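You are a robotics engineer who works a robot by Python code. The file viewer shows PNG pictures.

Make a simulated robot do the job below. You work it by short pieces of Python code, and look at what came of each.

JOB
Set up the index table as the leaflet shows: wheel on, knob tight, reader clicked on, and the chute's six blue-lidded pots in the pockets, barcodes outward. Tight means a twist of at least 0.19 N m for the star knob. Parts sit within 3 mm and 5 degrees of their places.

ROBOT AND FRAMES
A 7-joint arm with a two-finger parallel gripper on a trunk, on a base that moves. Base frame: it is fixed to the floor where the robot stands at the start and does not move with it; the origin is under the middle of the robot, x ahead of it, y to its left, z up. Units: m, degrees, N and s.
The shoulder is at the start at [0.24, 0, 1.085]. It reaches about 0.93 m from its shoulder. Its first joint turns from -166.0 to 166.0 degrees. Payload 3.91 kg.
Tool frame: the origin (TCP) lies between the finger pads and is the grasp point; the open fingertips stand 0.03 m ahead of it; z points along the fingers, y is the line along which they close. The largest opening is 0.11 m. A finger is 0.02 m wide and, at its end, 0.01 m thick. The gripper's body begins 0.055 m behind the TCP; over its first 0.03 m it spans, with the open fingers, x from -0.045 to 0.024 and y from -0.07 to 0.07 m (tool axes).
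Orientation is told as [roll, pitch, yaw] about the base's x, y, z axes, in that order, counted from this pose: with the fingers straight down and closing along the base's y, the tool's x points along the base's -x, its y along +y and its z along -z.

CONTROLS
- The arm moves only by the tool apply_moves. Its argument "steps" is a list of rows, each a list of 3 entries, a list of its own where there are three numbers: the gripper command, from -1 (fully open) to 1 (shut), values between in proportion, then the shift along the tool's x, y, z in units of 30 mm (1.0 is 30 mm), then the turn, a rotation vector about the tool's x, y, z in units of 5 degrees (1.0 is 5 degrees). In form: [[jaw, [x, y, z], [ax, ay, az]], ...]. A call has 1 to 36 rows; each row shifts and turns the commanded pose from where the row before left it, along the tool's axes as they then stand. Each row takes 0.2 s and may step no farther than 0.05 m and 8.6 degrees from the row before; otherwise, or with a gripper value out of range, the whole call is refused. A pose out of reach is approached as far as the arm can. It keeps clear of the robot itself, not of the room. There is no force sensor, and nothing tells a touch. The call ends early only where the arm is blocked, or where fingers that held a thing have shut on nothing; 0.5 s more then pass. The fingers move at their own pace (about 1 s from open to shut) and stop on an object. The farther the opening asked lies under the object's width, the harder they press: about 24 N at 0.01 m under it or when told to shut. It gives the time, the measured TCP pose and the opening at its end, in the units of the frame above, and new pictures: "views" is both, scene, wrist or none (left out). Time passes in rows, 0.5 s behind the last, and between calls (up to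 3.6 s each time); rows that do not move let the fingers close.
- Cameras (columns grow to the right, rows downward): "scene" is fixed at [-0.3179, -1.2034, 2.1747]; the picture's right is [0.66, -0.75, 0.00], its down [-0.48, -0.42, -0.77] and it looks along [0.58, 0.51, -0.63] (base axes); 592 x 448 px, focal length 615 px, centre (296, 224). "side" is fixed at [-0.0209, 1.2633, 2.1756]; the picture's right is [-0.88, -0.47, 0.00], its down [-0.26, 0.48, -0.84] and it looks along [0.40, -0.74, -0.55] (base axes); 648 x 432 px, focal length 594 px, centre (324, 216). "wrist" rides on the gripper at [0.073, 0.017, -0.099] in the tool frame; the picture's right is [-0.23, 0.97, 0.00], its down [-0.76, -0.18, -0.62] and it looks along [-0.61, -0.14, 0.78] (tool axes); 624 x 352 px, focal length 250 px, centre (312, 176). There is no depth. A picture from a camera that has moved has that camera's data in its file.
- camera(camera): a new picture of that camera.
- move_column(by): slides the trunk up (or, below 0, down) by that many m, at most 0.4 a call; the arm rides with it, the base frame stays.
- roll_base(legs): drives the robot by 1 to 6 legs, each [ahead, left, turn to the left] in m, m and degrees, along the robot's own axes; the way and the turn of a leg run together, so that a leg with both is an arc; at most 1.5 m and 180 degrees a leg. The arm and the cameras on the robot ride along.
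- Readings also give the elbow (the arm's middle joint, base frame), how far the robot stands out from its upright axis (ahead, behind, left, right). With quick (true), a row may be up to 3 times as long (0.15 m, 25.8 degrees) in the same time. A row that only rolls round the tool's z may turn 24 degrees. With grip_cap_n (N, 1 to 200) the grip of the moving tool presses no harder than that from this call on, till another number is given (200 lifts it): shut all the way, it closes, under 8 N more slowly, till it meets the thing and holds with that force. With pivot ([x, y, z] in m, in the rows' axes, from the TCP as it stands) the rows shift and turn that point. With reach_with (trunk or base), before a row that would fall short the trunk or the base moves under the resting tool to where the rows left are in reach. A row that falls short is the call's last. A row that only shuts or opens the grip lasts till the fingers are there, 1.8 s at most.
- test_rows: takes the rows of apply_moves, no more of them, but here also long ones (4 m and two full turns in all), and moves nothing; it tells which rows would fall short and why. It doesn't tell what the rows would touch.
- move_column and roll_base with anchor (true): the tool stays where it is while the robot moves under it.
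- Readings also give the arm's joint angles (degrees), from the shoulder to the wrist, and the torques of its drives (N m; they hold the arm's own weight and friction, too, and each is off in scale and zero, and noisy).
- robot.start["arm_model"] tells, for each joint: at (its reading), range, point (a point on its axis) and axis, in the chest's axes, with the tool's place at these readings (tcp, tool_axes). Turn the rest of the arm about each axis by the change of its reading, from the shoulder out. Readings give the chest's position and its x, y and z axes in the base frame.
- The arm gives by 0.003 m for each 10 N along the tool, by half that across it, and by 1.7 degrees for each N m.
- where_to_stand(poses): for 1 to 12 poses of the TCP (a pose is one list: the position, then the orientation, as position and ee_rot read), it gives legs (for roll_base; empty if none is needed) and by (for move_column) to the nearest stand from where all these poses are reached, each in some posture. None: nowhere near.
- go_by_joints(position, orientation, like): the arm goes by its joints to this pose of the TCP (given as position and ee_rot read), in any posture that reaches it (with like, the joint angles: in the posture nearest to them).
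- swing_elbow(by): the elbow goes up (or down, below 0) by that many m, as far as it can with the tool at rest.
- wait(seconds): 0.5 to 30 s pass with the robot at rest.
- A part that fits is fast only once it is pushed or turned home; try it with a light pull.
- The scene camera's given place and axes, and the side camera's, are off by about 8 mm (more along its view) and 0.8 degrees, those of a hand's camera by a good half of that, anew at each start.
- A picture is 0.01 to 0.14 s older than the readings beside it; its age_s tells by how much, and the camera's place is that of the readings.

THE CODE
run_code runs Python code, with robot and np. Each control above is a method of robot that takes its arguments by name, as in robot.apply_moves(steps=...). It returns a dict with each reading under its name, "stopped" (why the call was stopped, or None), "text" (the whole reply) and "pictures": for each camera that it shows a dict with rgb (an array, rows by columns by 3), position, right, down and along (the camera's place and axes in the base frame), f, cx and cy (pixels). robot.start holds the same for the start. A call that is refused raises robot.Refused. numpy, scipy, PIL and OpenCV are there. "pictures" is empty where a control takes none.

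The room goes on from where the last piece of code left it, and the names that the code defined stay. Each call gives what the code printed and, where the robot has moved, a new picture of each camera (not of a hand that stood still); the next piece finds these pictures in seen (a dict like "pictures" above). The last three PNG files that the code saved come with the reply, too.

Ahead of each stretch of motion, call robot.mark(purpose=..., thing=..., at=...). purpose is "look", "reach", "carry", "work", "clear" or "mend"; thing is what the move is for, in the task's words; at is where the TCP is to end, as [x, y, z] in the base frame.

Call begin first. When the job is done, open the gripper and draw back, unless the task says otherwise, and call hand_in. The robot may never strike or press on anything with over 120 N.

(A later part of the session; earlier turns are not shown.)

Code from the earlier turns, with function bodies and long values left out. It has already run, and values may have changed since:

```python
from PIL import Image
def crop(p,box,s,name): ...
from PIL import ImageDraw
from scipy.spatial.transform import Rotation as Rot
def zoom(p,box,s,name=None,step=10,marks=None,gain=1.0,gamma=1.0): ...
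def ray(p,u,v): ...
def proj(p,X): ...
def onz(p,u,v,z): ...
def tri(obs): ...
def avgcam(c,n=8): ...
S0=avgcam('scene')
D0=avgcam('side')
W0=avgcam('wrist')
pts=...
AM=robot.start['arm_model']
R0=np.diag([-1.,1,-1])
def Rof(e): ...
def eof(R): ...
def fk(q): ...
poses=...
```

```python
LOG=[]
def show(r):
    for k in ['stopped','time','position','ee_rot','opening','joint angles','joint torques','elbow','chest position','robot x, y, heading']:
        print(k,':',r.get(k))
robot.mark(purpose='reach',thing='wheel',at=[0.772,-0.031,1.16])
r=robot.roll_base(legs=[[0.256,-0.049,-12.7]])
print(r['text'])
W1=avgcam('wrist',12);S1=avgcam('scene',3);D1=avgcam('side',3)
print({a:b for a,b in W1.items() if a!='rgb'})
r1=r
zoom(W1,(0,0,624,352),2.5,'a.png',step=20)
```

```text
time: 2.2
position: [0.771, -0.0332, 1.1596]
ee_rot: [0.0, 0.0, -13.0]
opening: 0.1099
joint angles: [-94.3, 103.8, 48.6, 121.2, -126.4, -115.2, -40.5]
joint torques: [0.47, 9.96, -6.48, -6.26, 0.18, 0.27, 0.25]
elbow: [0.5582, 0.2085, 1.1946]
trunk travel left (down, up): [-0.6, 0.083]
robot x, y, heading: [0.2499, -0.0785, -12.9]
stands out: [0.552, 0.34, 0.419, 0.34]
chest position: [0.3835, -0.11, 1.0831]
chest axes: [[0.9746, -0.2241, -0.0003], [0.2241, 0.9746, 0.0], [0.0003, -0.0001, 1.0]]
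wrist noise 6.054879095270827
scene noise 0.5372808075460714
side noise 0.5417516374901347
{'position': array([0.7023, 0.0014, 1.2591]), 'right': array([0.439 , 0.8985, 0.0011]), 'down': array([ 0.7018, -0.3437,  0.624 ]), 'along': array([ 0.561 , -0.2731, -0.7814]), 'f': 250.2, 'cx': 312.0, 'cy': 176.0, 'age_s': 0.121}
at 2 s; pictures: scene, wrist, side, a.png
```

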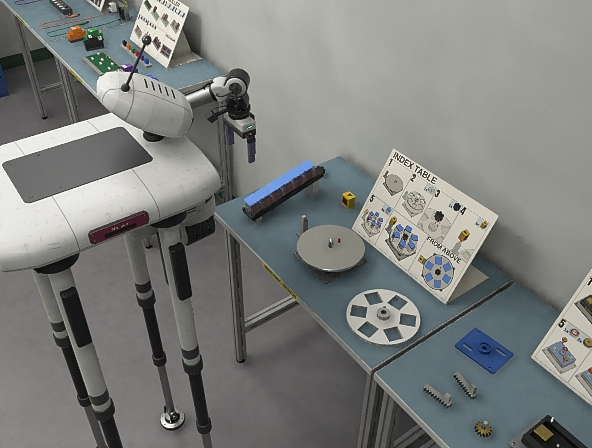

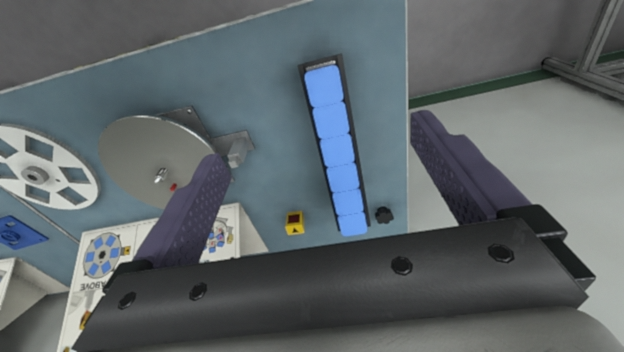

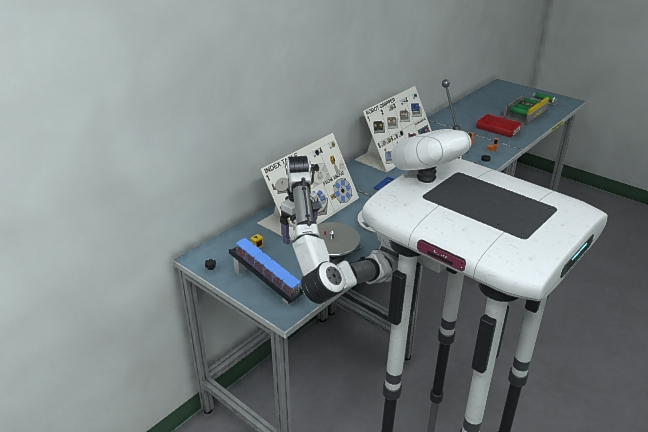

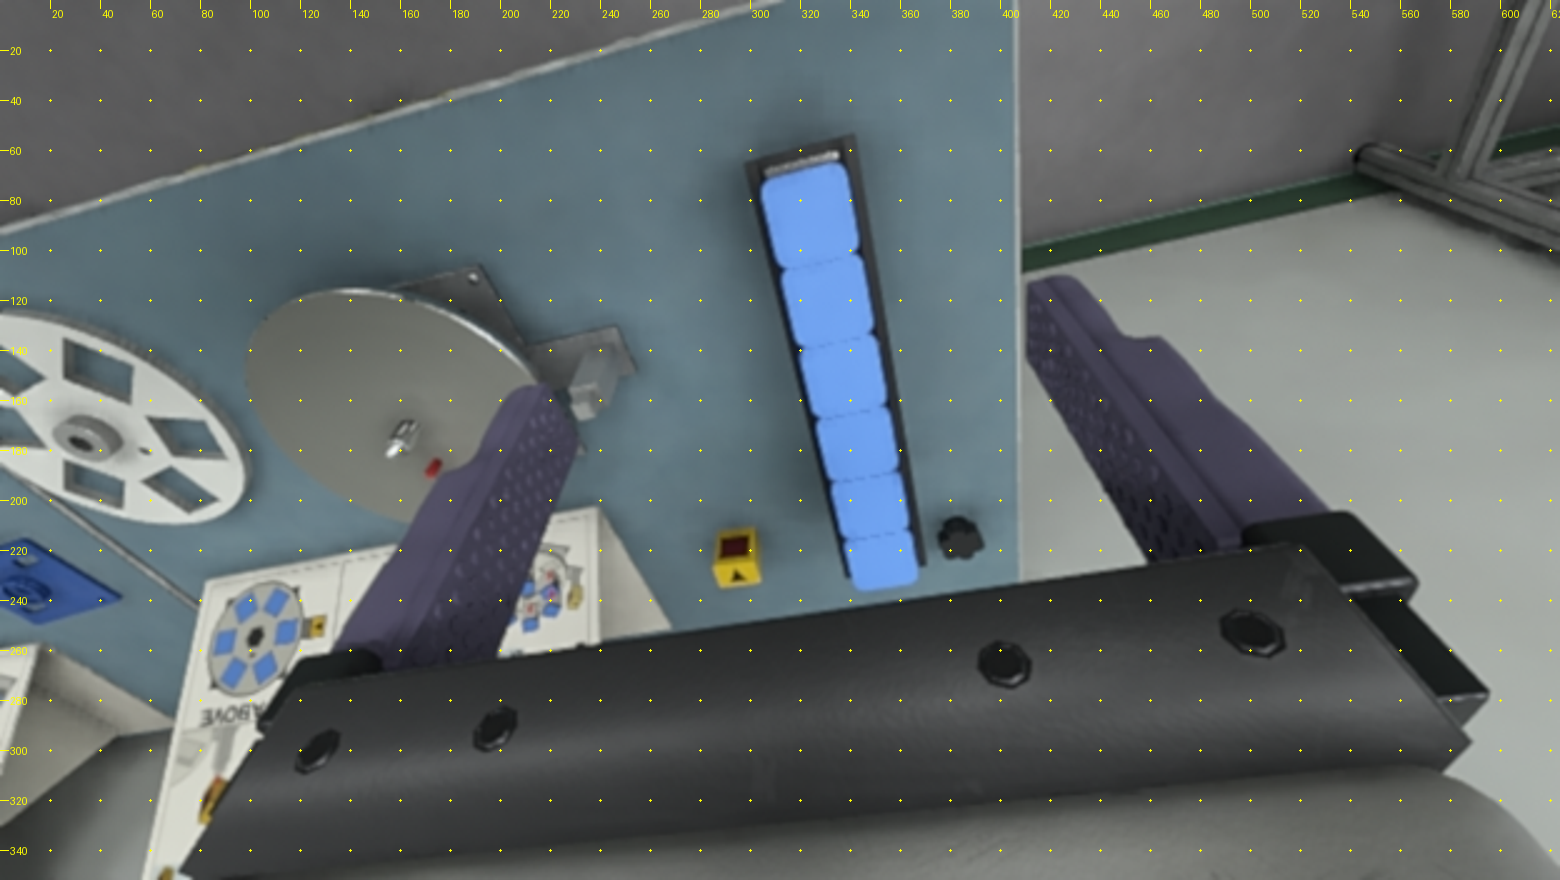

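```python
from scipy.spatial.transform import Slerp
TH=-12.8
RB=Rot.from_euler('z',TH,degrees=True).as_matrix()
def B(a,b,z): return RB@np.array([a,b,z],float)      # bench -> base
def toB(X): return np.array(X)@RB
def RY(yaw,tilt=0.):  # yaw in bench frame; tilt about bench b axis
    return RB@Rot.from_euler('y',tilt,degrees=True).as_matrix()@Rot.from_euler('z',yaw,degrees=True).as_matrix()@R0
def jaw(w): return float(np.clip(1-2*w/0.11,-1,1))
# state of the commanded pose: [a,b,z,yaw,tilt,width]
ch=np.array(r1['chest position']);print(toB(r1['position']), toB(np.array([0.2499,-0.0785,0])+Rot.from_euler('z',-12.95,degrees=True).apply([0.5,0.16,1.16])))
CAM_T=np.array([0.073,0.017,-0.099])
print(toB(W1['position']-Rof(r1['ee_rot'])@CAM_T))
def Rcam(p): return np.array([p['right'],p['down'],p['along']]).T
print(Rof(r1['ee_rot']).T@Rcam(W1)); print(R0.T@Rcam(W0))
def plan(start,wps,v=0.04,w=8.0,blend=0.04,acc=0.015,vend=None):
    # smooth path through waypoints, corners rounded; returns states, one per row
    W=[np.array(start,float)]+[np.array(x,float) for x in wps]
    def L(d): return max(np.linalg.norm(d[:3])/v,np.hypot(d[3],d[4])/w,1e-9)
    pts=[W[0]]
    for i in range(1,len(W)-1):
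        d0=W[i]-W[i-1];d1=W[i+1]-W[i]
        bl=blend[i-1] if hasattr(blend,'__len__') else blend
        f0=min(0.5,bl/v/L(d0));f1=min(0.5,bl/v/L(d1))
        A=W[i]-d0*f0;C=W[i]+d1*f1
        for t in np.linspace(0,1,15): pts.append((1-t)**2*A+2*t*(1-t)*W[i]+t*t*C)
    pts.append(W[-1]);pts=np.array(pts)
    s=np.r_[0,np.cumsum([L(d) for d in np.diff(pts,axis=0)])]
    k=acc/v
    for n in range(1,200):
        i=np.arange(n)
        prof=np.minimum(1,np.minimum((i+0.7)*k,(n-i-0.5)*(k if vend is None else vend/v)))
        if prof.sum()>=s[-1]: break
    ss=np.cumsum(prof)/prof.sum()*s[-1]
    return np.array([np.interp(ss,s,pts[:,j]) for j in range(6)]).T
def rows_of(start,sts):
    p=B(*start[:3]);R=RY(start[3],start[4]);rows=[]
    for s in sts:
        p2=B(*s[:3]);R2=RY(s[3],s[4])
        rows.append([jaw(s[5]),[float(x) for x in R.T@(p2-p)/0.03],[float(x) for x in Rot.from_matrix(R.T@R2).as_rotvec(degrees=True)/5]])
        p,R=p2,R2
    return rows
def test(wps,**k):
    rows=rows_of(CUR,plan(CUR,wps,**k)); print(len(rows),'rows');print(robot.test_rows(steps=rows[:36])['text'])
def report(r):
    pb=toB(r['position']); dR=Rot.from_matrix(RB.T@Rof(r['ee_rot'])@RY(CUR[3],CUR[4]).T@RB).as_rotvec(degrees=True)
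    print('t',r['time'],'stopped',r['stopped'],'cmd',CUR,'\n read-cmd mm',np.round((pb-CUR[:3])*1000,1),'rot',np.round(dR,2),'open',r['opening'])
    print(' q',r['joint angles'],'tau',r['joint torques'],'elbow',toB(r['elbow']),'chest z',r['chest position'][2])
    if r['stopped'] or 'short' in r['text']: print(r['text'])
def run(sts,**kw):
    global CUR,last
    rows=rows_of(CUR,sts)
    assert len(rows)<=36,len(rows)
    r=robot.apply_moves(steps=rows,**kw)
    CUR=np.array(sts[-1],float);last=r
    LOG.append((CUR.copy(),{k:v for k,v in r.items() if k!='pictures'}));report(r)
    return r
def go(wps,cap=None,**k):
    kw={} if cap is None else {'grip_cap_n':cap}
    return run(plan(CUR,wps,**k),**kw)
VIEWS={}
def snap(name,n=10):
    ps=[robot.camera(camera='wrist')['pictures']['wrist'] for i in range(n)]
    p=dict(ps[-1]);p['rgb']=np.array([q['rgb'] for q in ps],float).mean(0)
    p['cmd']=CUR.copy();p['read']={k:v for k,v in last.items() if k!='pictures'}
    VIEWS[name]=p;return p
ps=[robot.camera(camera='wrist')['pictures']['wrist'] for i in range(5)]
print([ (np.array(q['rgb']).mean().round(2),q['age_s'],q['position']) for q in ps])
```

```text
[0.7592 0.1384 1.1596] [0.7615 0.1375 1.16  ]
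[0.7575 0.1397 1.1601]
[[-0.2256 -0.7611 -0.6081]
 [ 0.9742 -0.177  -0.1399]
 [-0.0011 -0.624   0.7814]]
[[-0.2279 -0.7605 -0.6079]
 [ 0.9737 -0.178  -0.1423]
 [ 0.0001 -0.6244  0.7811]]
[(np.float64(105.88), 0.121, array([0.7023, 0.0014, 1.2591])), (np.float64(103.13), 0.121, array([0.7023, 0.0014, 1.2591])), (np.float64(104.29), 0.121, array([0.7023, 0.0014, 1.2591])), (np.float64(102.53), 0.121, array([0.7023, 0.0014, 1.2591])), (np.float64(110.6), 0.121, array([0.7023, 0.0014, 1.2591]))]
at 2 s; pictures: none, as the robot has not moved
```

```python
CUR=np.array([0.7595,0.1385,1.16,-0.15,0,0.11]);last=r1
W1['cmd']=CUR.copy();W1['read']={k:v for k,v in r1.items() if k!='pictures'};VIEWS['w1']=W1
for n,(u,v) in {'hubtop':(32,177),'pinhole':(57.5,180),'spindletop':(156.5,181),'pintop':(172,188.5),'posttop':(233,163.5),'readertop':(295,229.5)}.items():
    X,res=tri(pts[n]+[(W1,u,v)]);print(n,toB(X),res[-1],toB(onz(W1,u,v,X[2])))
print(toB(onz(W1,384.5,216,0.88)))
test([[0.86,-0.13,1.04,-15,0,0.11],[0.872,-0.155,1.01,-20,0,0.11]])
test([[0.872,-0.155,1.01,-20,0,0.11],[0.842,-0.434,0.97,20,0,0.08],[0.842,-0.434,0.9,20,0,0.08]])
```

```text
hubtop [ 0.8469 -0.4341  0.8807] [-1.77 -4.36] [ 0.8564 -0.4406  0.8807]
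pinhole [ 0.8719 -0.4127  0.8673] [-1.26 -3.83] [ 0.8807 -0.4187  0.8673]
spindletop [ 0.8776 -0.1525  0.9351] [ 0.15 -4.86] [ 0.8868 -0.1591  0.9351]
pintop [ 0.9106 -0.1518  0.921 ] [ 0.05 -3.3 ] [ 0.9176 -0.1563  0.921 ]
posttop [ 0.8763 -0.0143  0.9343] [ 0.95 -3.99] [ 0.8832 -0.019   0.9343]
readertop [1.096  0.0234 0.9004] [ 0.52 -1.98] [1.1022 0.0205 0.9004]
[1.1272 0.2189 0.88  ]
12 rows
every row is in reach
20 rows
every row is in reach
at 2 s; pictures: scene, wrist, side
```

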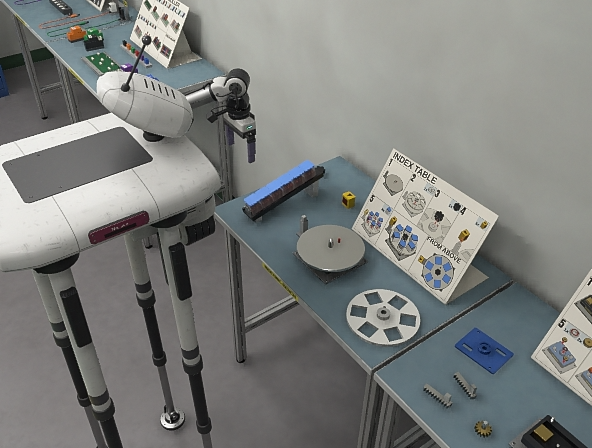

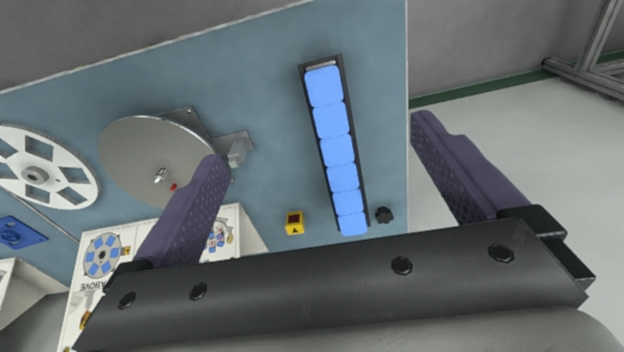

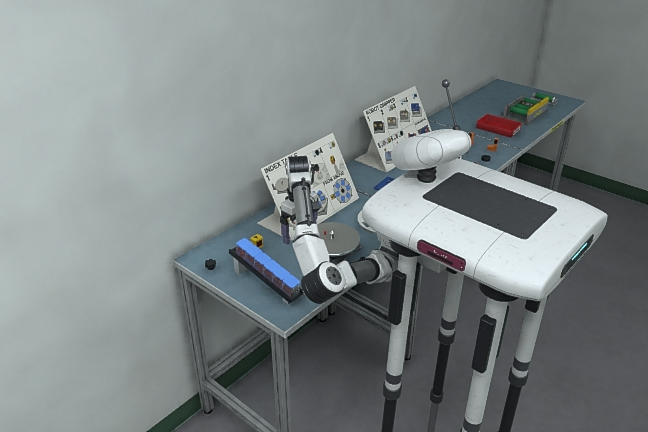

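```python
robot.mark(purpose='reach',thing='wheel',at=list(B(0.85,-0.437,0.9)))
go([[0.875,-0.155,1.02,0,0,0.11]])
W2=snap('w2')
zoom(W2,(0,0,624,352),2.5,'a.png',step=20)
zoom(W2,(260,40,400,150),10,'b.png',step=10)
```

```text
t 4.8 stopped None cmd [ 0.875 -0.155  1.02   0.     0.     0.11 ] 
 read-cmd mm [-1.8  1.2  2.7] rot [ 0.1  0.1 -0.1] open 0.1099
 q [-44.2, 108.1, 77.4, 119.6, -111.9, -91.6, -77.8] tau [0.37, 10.25, -8.28, -5.31, 0.3, 0.3, 0.14] elbow [0.7672 0.1865 1.2012] chest z 1.083
at 5 s; pictures: scene, wrist, side, a.png, b.png
```

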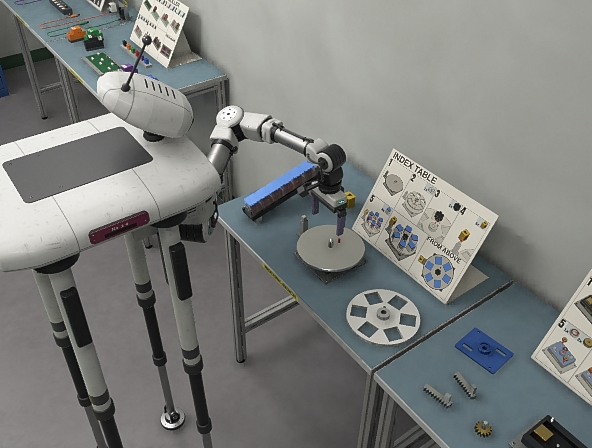

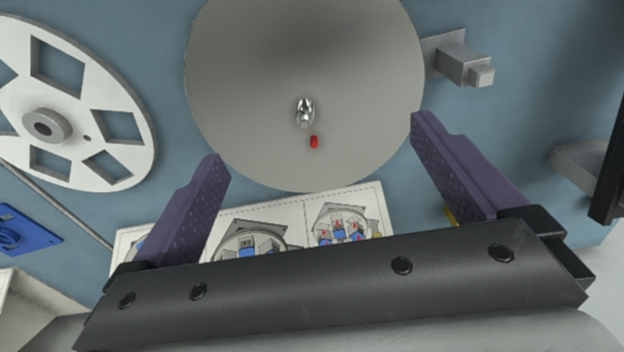

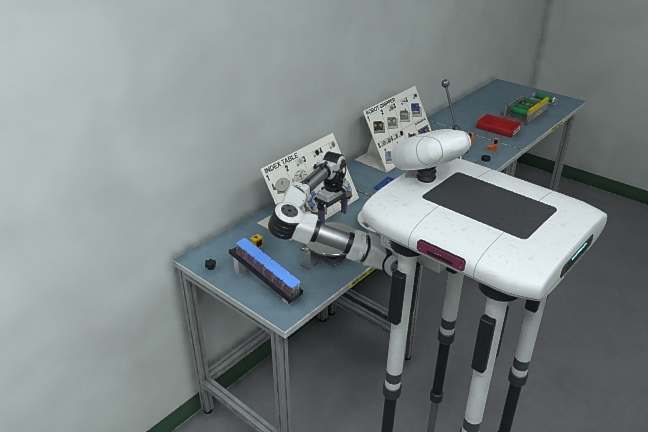

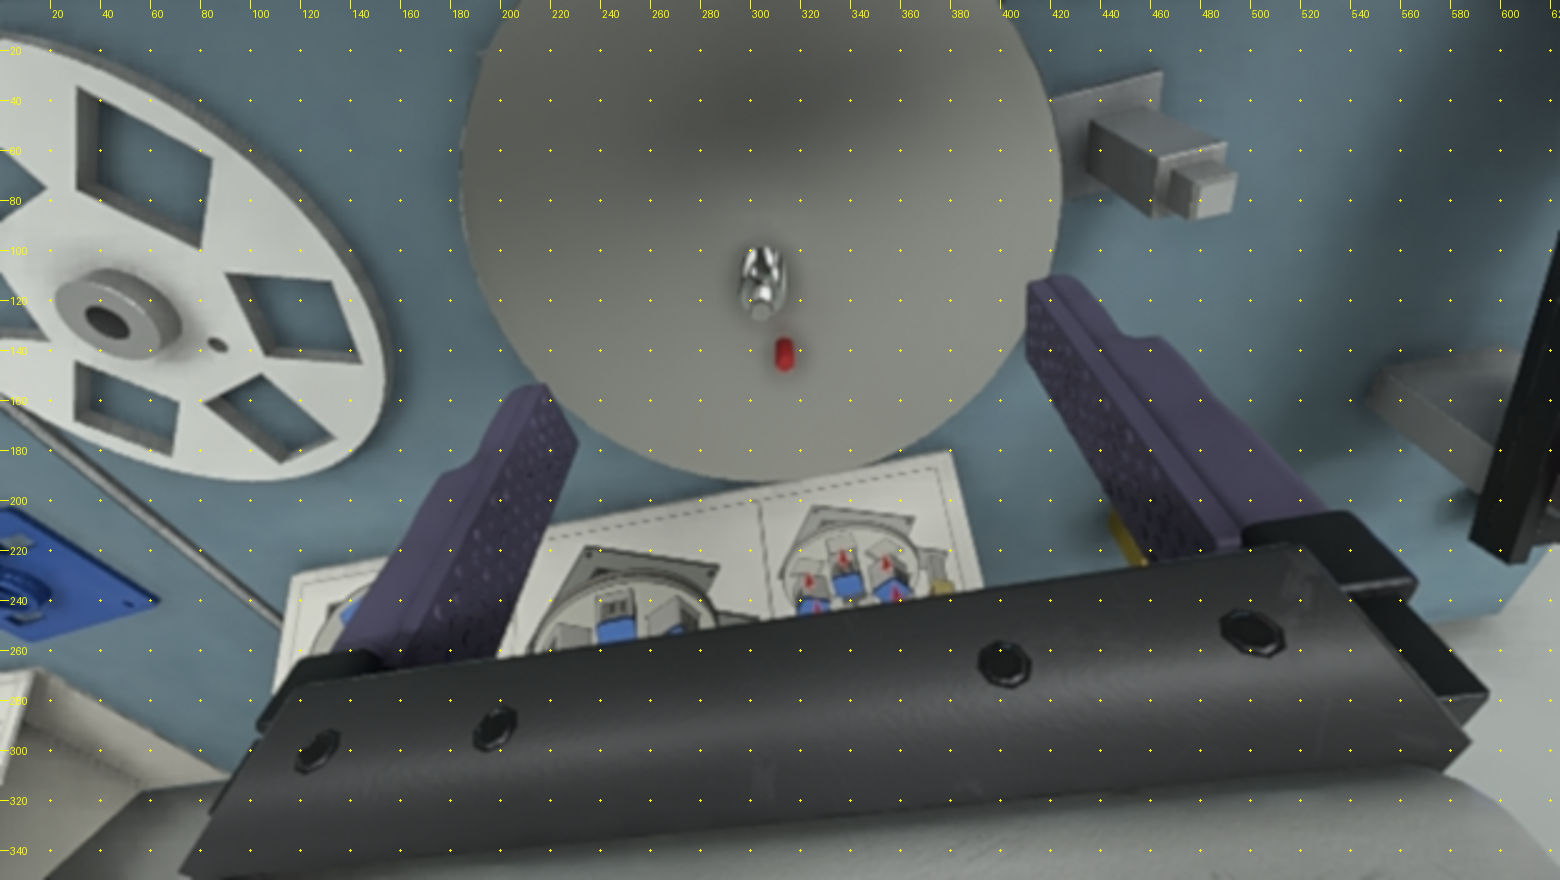

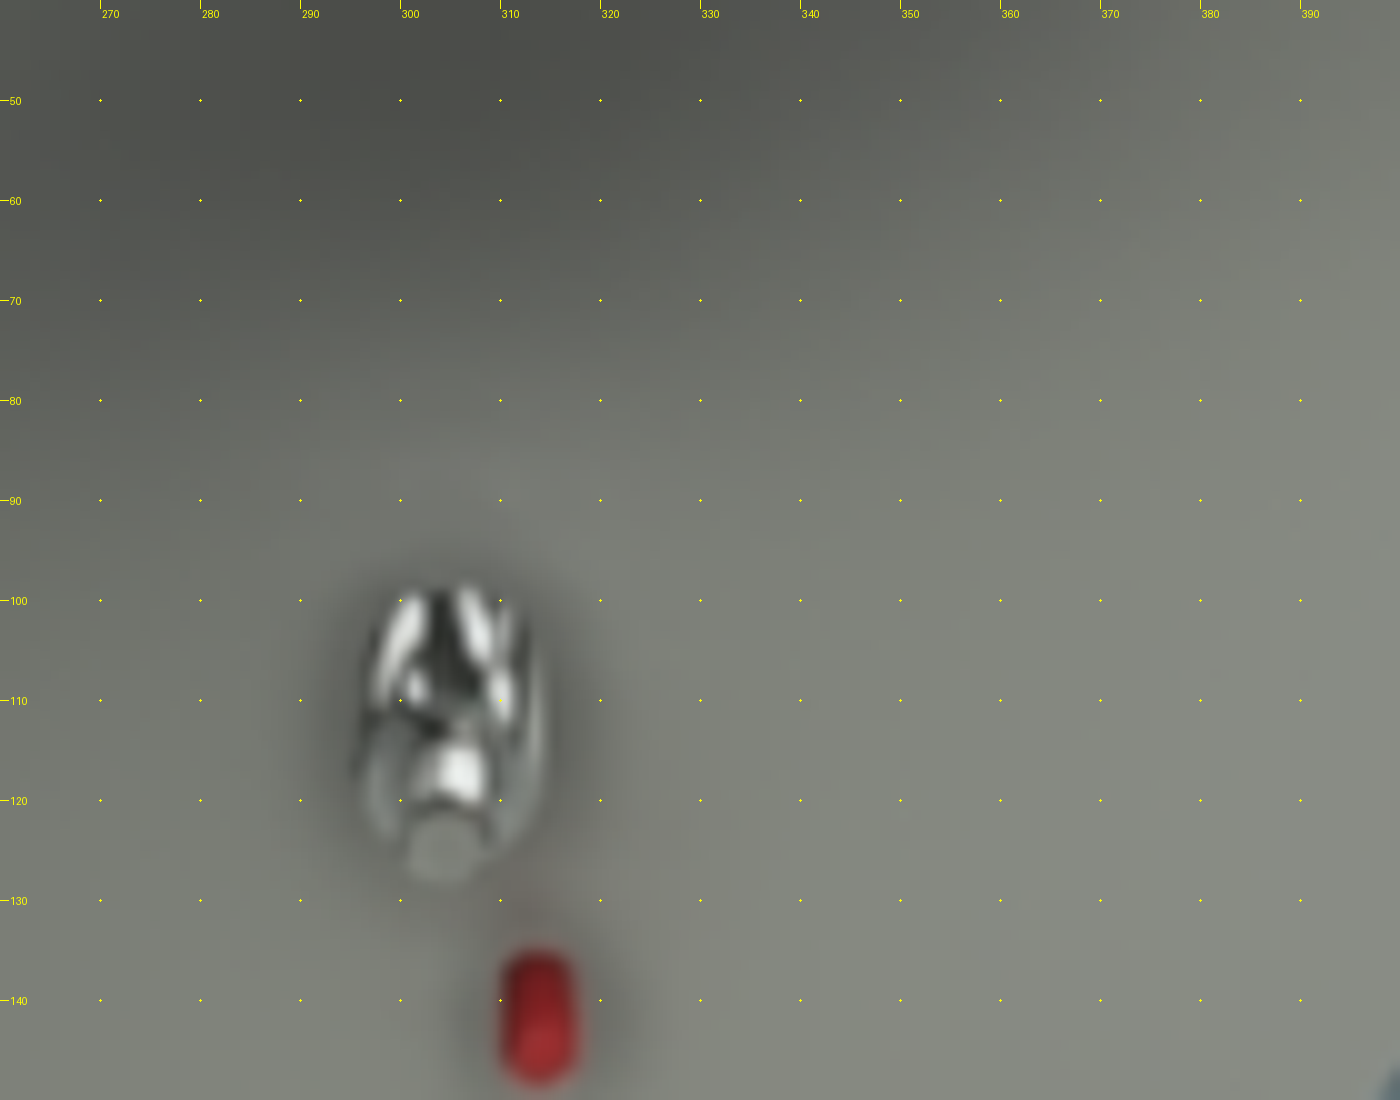

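```python
o2={'hubtop':((32,177),(43,128.7)),'pinhole':((57.5,180),(87,137.8)),'spindletop':((156.5,181),(304.4,124.8)),'pintop':((172,188.5),(314,145)),'posttop':((233,163.5),(485.3,78.5))}
for n,(a,b) in o2.items():
    X,res=tri([(W1,*a),(W2,*b)]);print(n,toB(X),res)
zoom(W2,(0,0,170,200),7,'a.png')
zoom(W1,(0,100,270,220),6,'b.png')
zoom(W2,(410,20,510,100),14,'c.png')
```

```text
hubtop [ 0.8587 -0.4484  0.8757] [array([0.04, 0.01]), array([-0.14, -0.01])]
pinhole [ 0.8833 -0.426   0.8623] [array([0.07, 0.04]), array([-0.17, -0.06])]
spindletop [ 0.8913 -0.1643  0.93  ] [array([0.3 , 0.61]), array([-0.5 , -1.31])]
pintop [ 0.9226 -0.1629  0.914 ] [array([0.04, 0.13]), array([-0.08, -0.25])]
posttop [ 0.888  -0.0231  0.9268] [array([0.04, 0.09]), array([-0.05, -0.24])]
at 5 s; pictures: a.png, b.png, c.png
```

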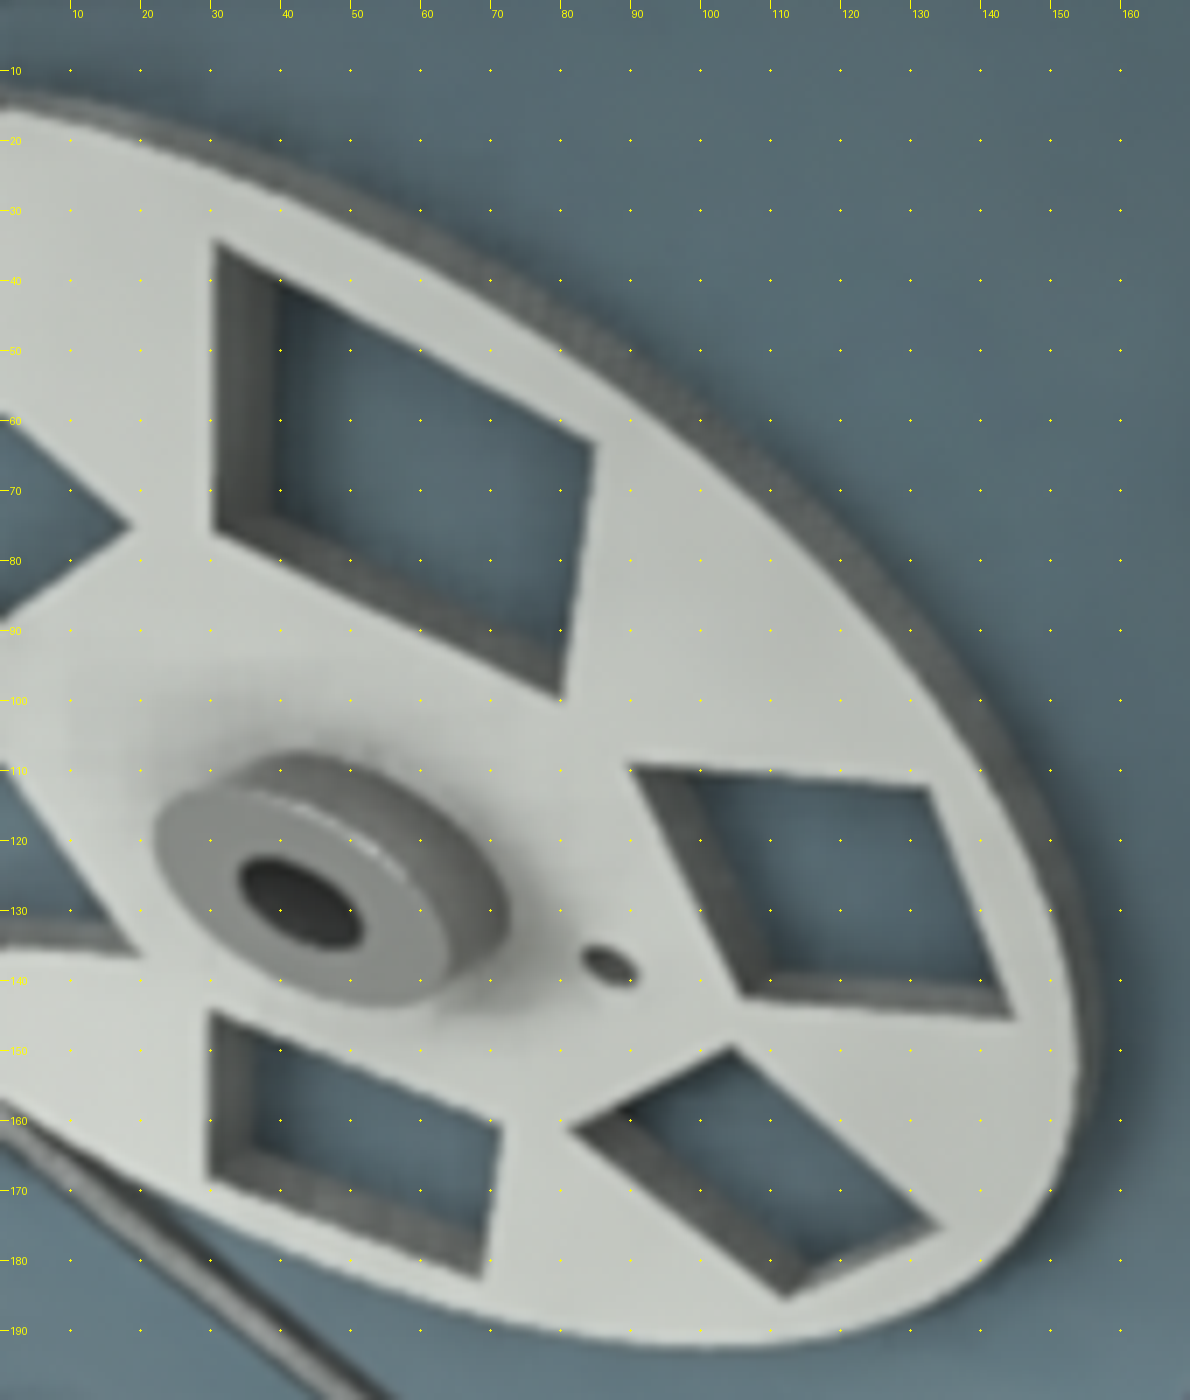

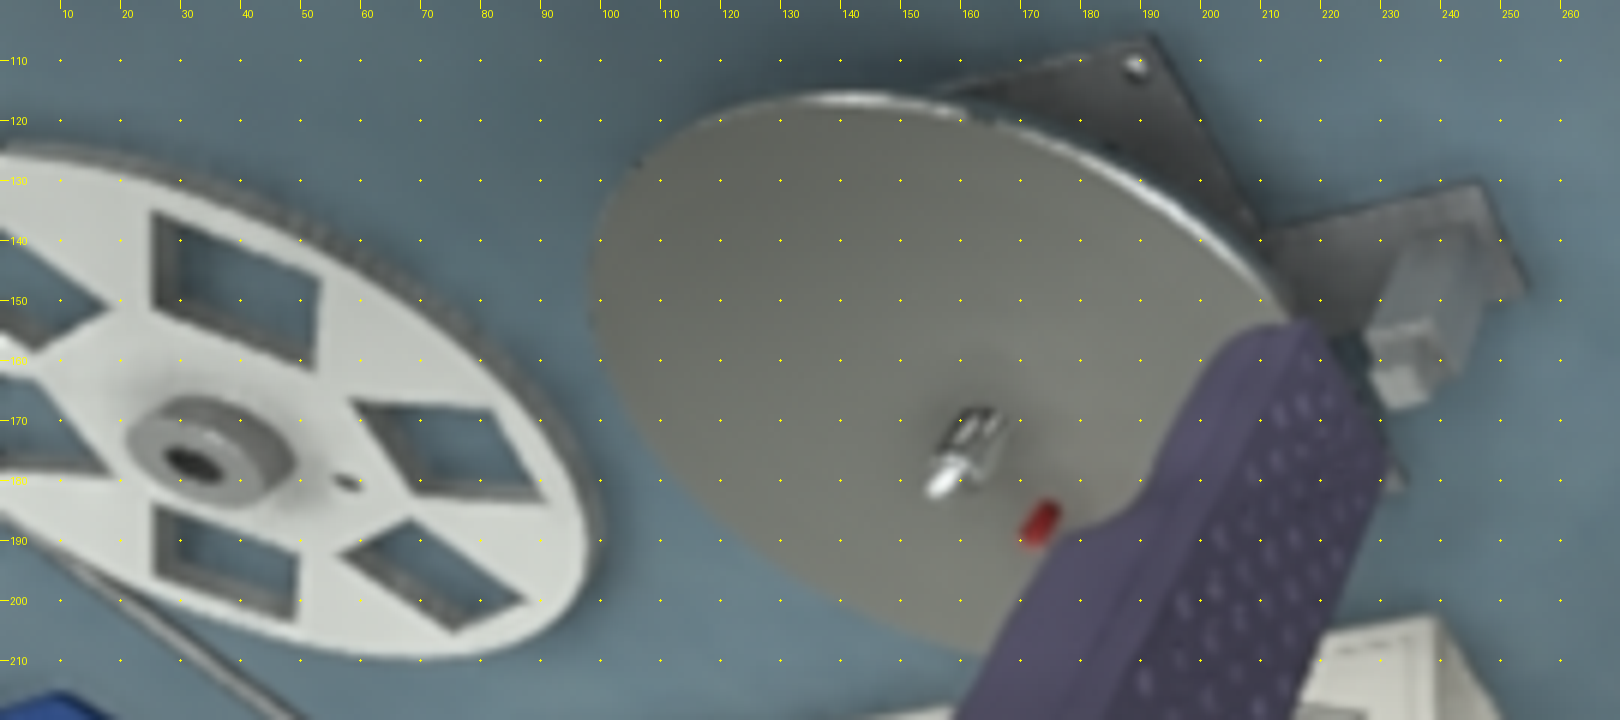

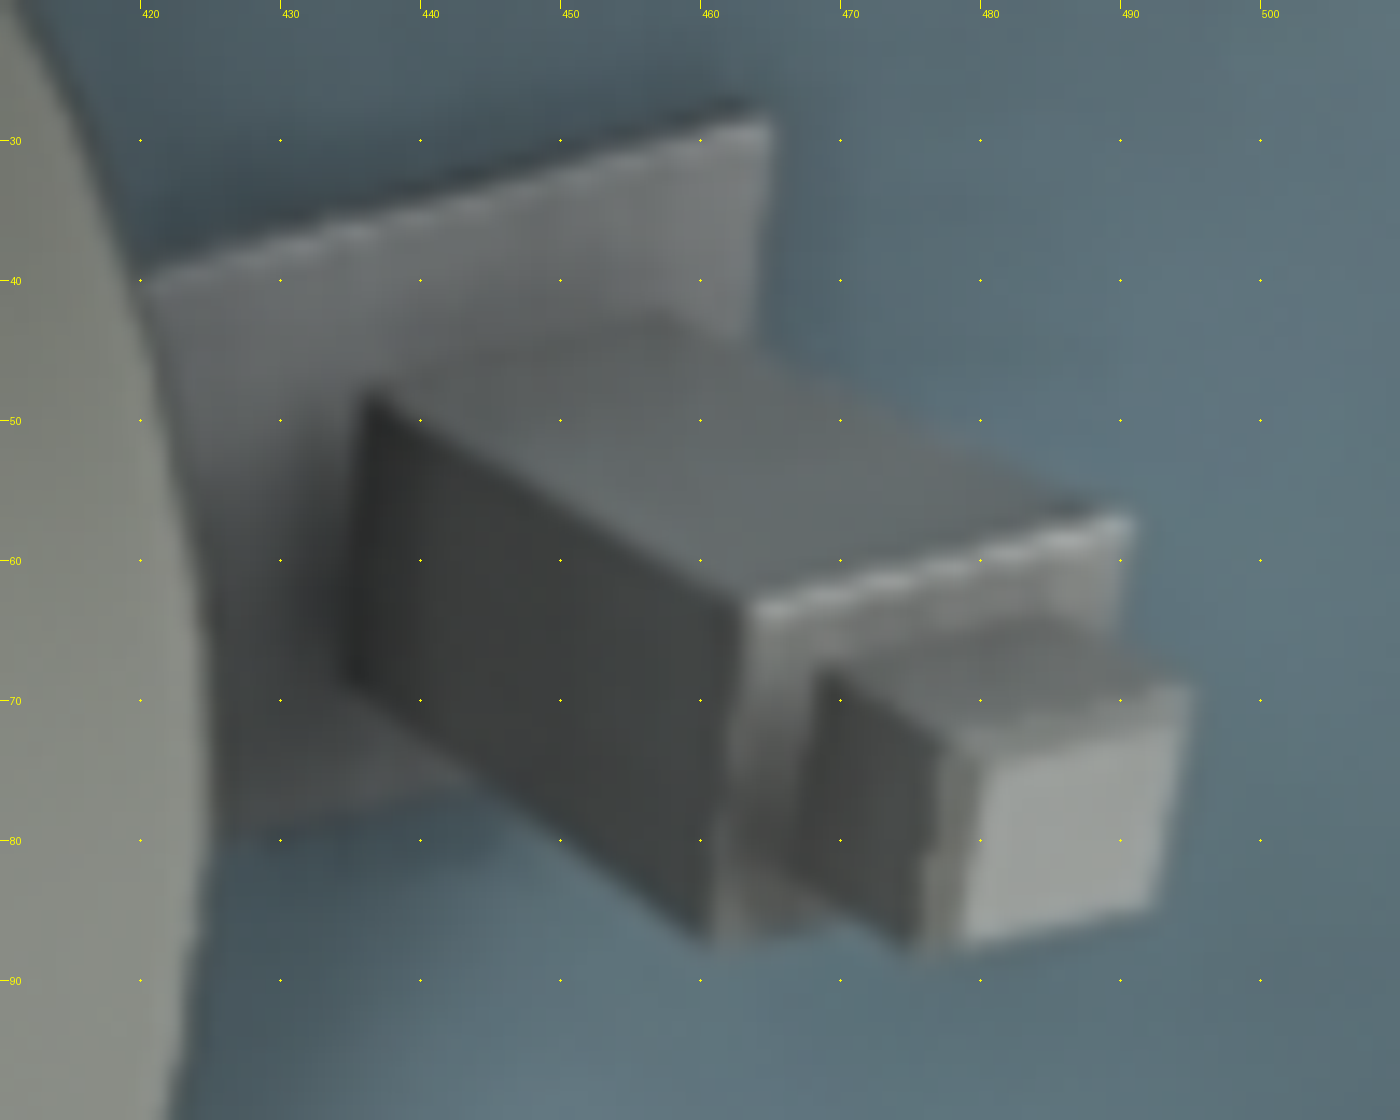

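```python
robot.mark(purpose='reach',thing='wheel',at=list(B(0.856,-0.446,0.895)))
go([[0.857,-0.43,1.0,38,0,0.08],[0.855,-0.445,0.965,41,0,0.075]])
W3=snap('w3')
zoom(W3,(0,0,624,352),2.5,'a.png',step=20)
zoom(W3,(160,0,460,230),5,'b.png',step=10)
```

```text
t 7.4 stopped None cmd [ 0.855 -0.445  0.965 41.     0.     0.075] 
 read-cmd mm [-0.3 -1.1  0.2] rot [0. 0. 0.] open 0.0755
 q [4.4, 104.9, 92.5, 89.7, -104.9, -87.6, -134.8] tau [-0.2, 15.22, -9.67, -4.36, 0.15, 0.28, 0.21] elbow [ 0.8422 -0.0838  1.1749] chest z 1.0834
at 7 s; pictures: scene, wrist, side, a.png, b.png
```

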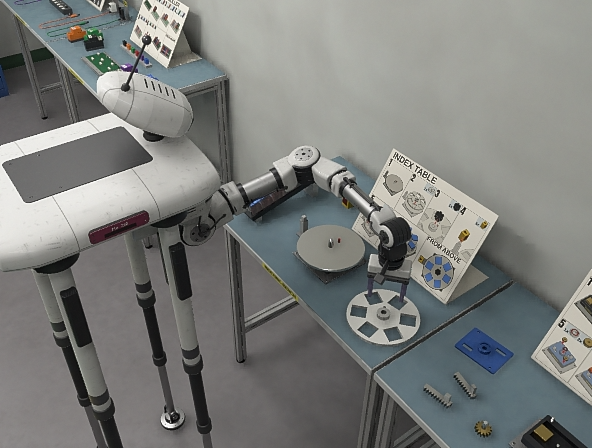

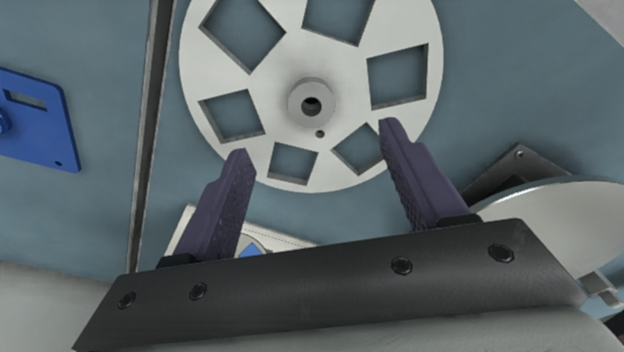

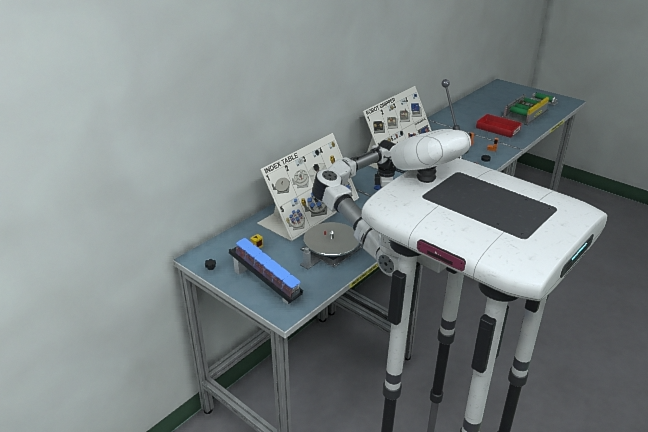

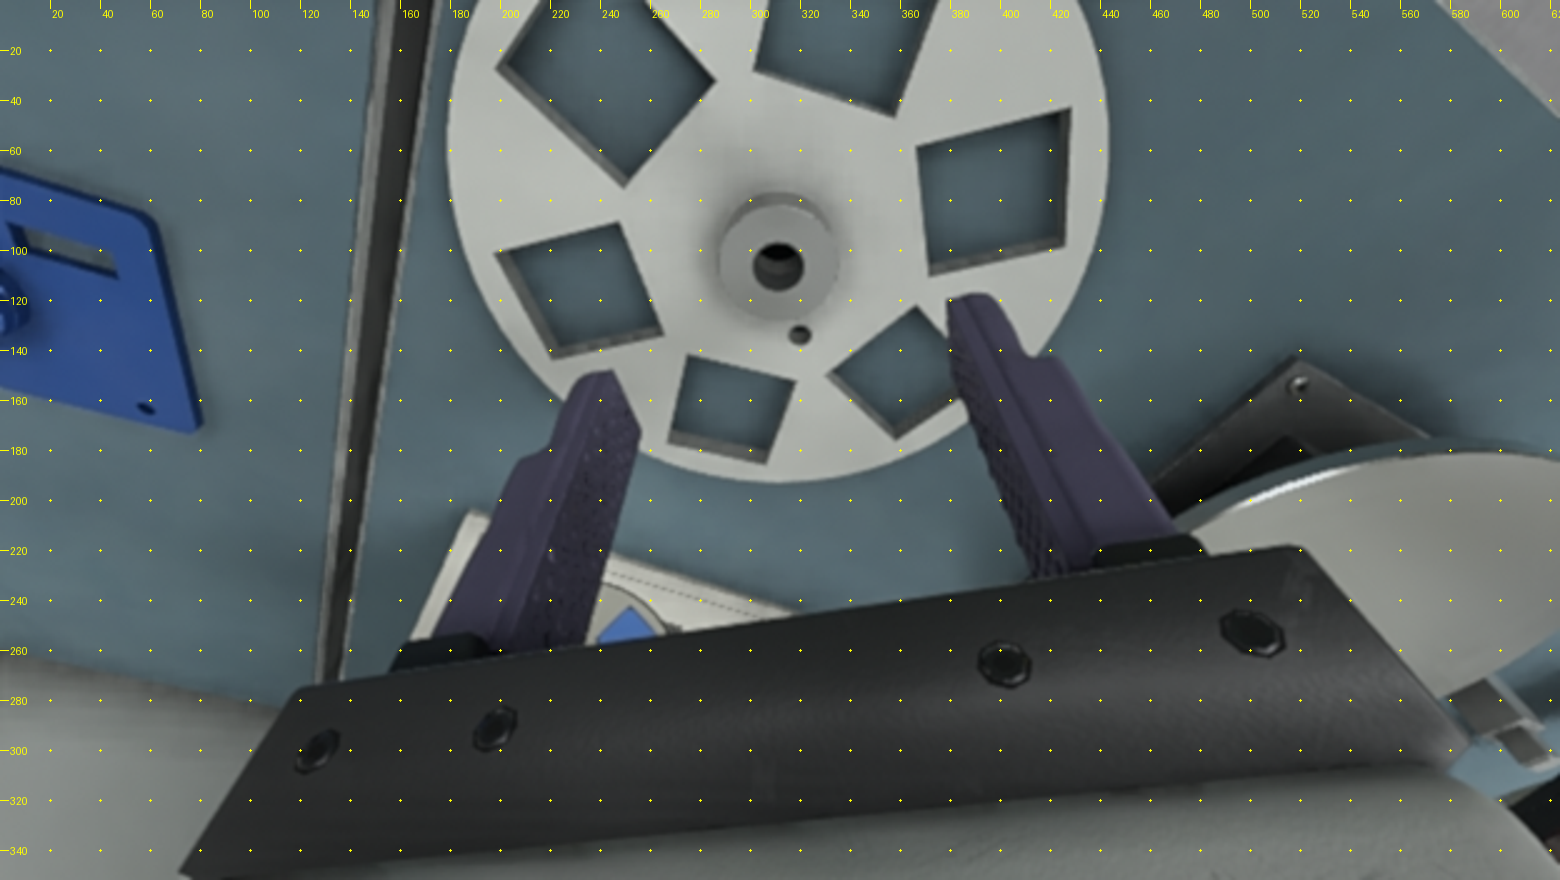

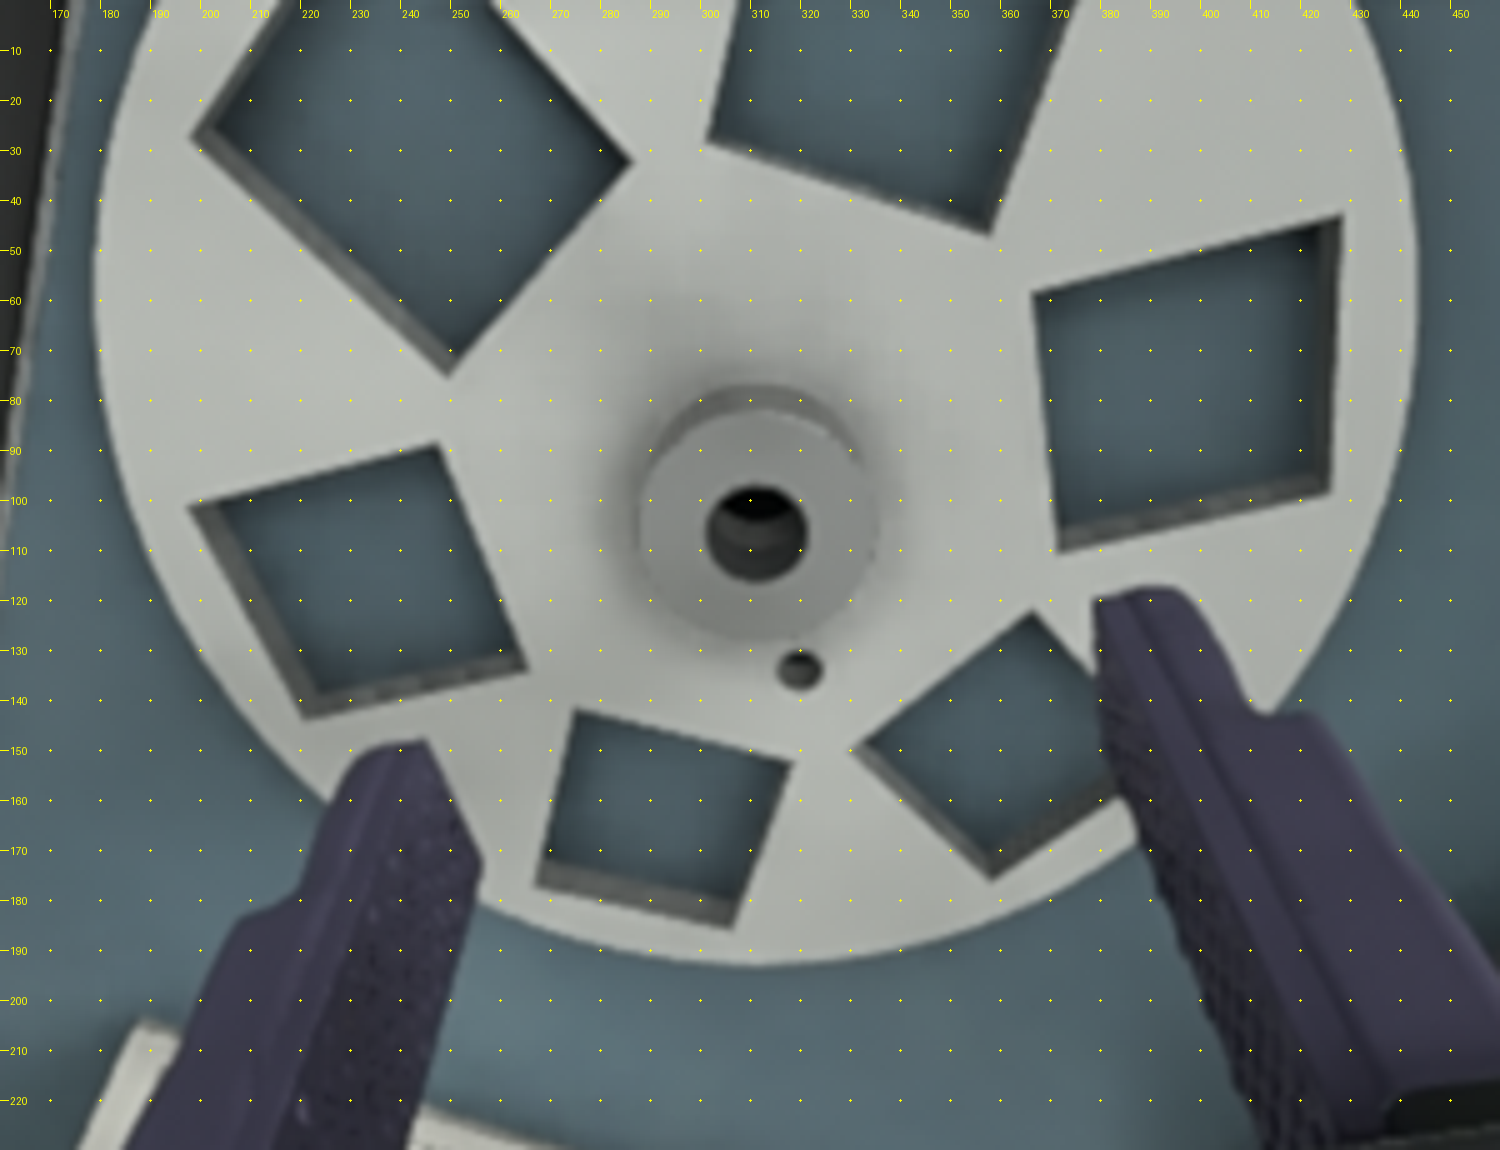

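```python
from scipy.ndimage import map_coordinates, gaussian_filter
RC0=np.mean([Rof(v['read']['ee_rot']).T@Rcam(v) for v in VIEWS.values()]+[R0.T@Rcam(W0)],0)
u_,_,v_=np.linalg.svd(RC0);RC0=u_@v_;print(RC0)
def projT(X,dc=np.zeros(6),f=250.2):
    R=RC0@Rot.from_rotvec(dc[3:],degrees=True).as_matrix();d=(np.array(X)-CAM_T-dc[:3])@R
    return np.stack([312+f*d[...,0]/d[...,2],176+f*d[...,1]/d[...,2]],-1)
def fingerlines(w,dc=np.zeros(6)):
    return [projT([[0.01,s*w/2,-0.03],[0.01,s*w/2,0.03],[-0.01,s*w/2,0.03],[-0.01,s*w/2,-0.03]],dc) for s in(-1,1)]
zoom(W3,(190,100,460,270),6,'a.png',marks=fingerlines(0.0755),gamma=0.7)
zoom(W2,(170,90,480,270),5,'b.png',marks=fingerlines(0.11),gamma=0.7)
for k,v in VIEWS.items():
    rd=v['read'];p,R,_=fk(rd['joint angles']);Rc=np.array(rd['chest axes']).T
    print(k,v['cmd'][:3],toB(rd['position']),toB(v['position']-Rof(rd['ee_rot'])@CAM_T),toB(np.array(rd['chest position'])+Rc@p),toB(rd['chest position']))
```

```text
[[-0.2267 -0.7611 -0.6077]
 [ 0.974  -0.1772 -0.1414]
 [-0.     -0.624   0.7814]]
w1 [0.7595 0.1385 1.16  ] [0.7592 0.1384 1.1596] [0.7575 0.1397 1.1601] [0.7586 0.1374 1.1587] [ 0.3983 -0.0223  1.0831]
w2 [ 0.875 -0.155  1.02 ] [ 0.8732 -0.1538  1.0227] [ 0.8733 -0.1531  1.0201] [ 0.8742 -0.1555  1.02  ] [ 0.3986 -0.0224  1.083 ]
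w3 [ 0.855 -0.445  0.965] [ 0.8547 -0.4461  0.9652] [ 0.8536 -0.4447  0.9637] [ 0.8543 -0.4472  0.9638] [ 0.3986 -0.0225  1.0834]
at 7 s; pictures: a.png, b.png
```

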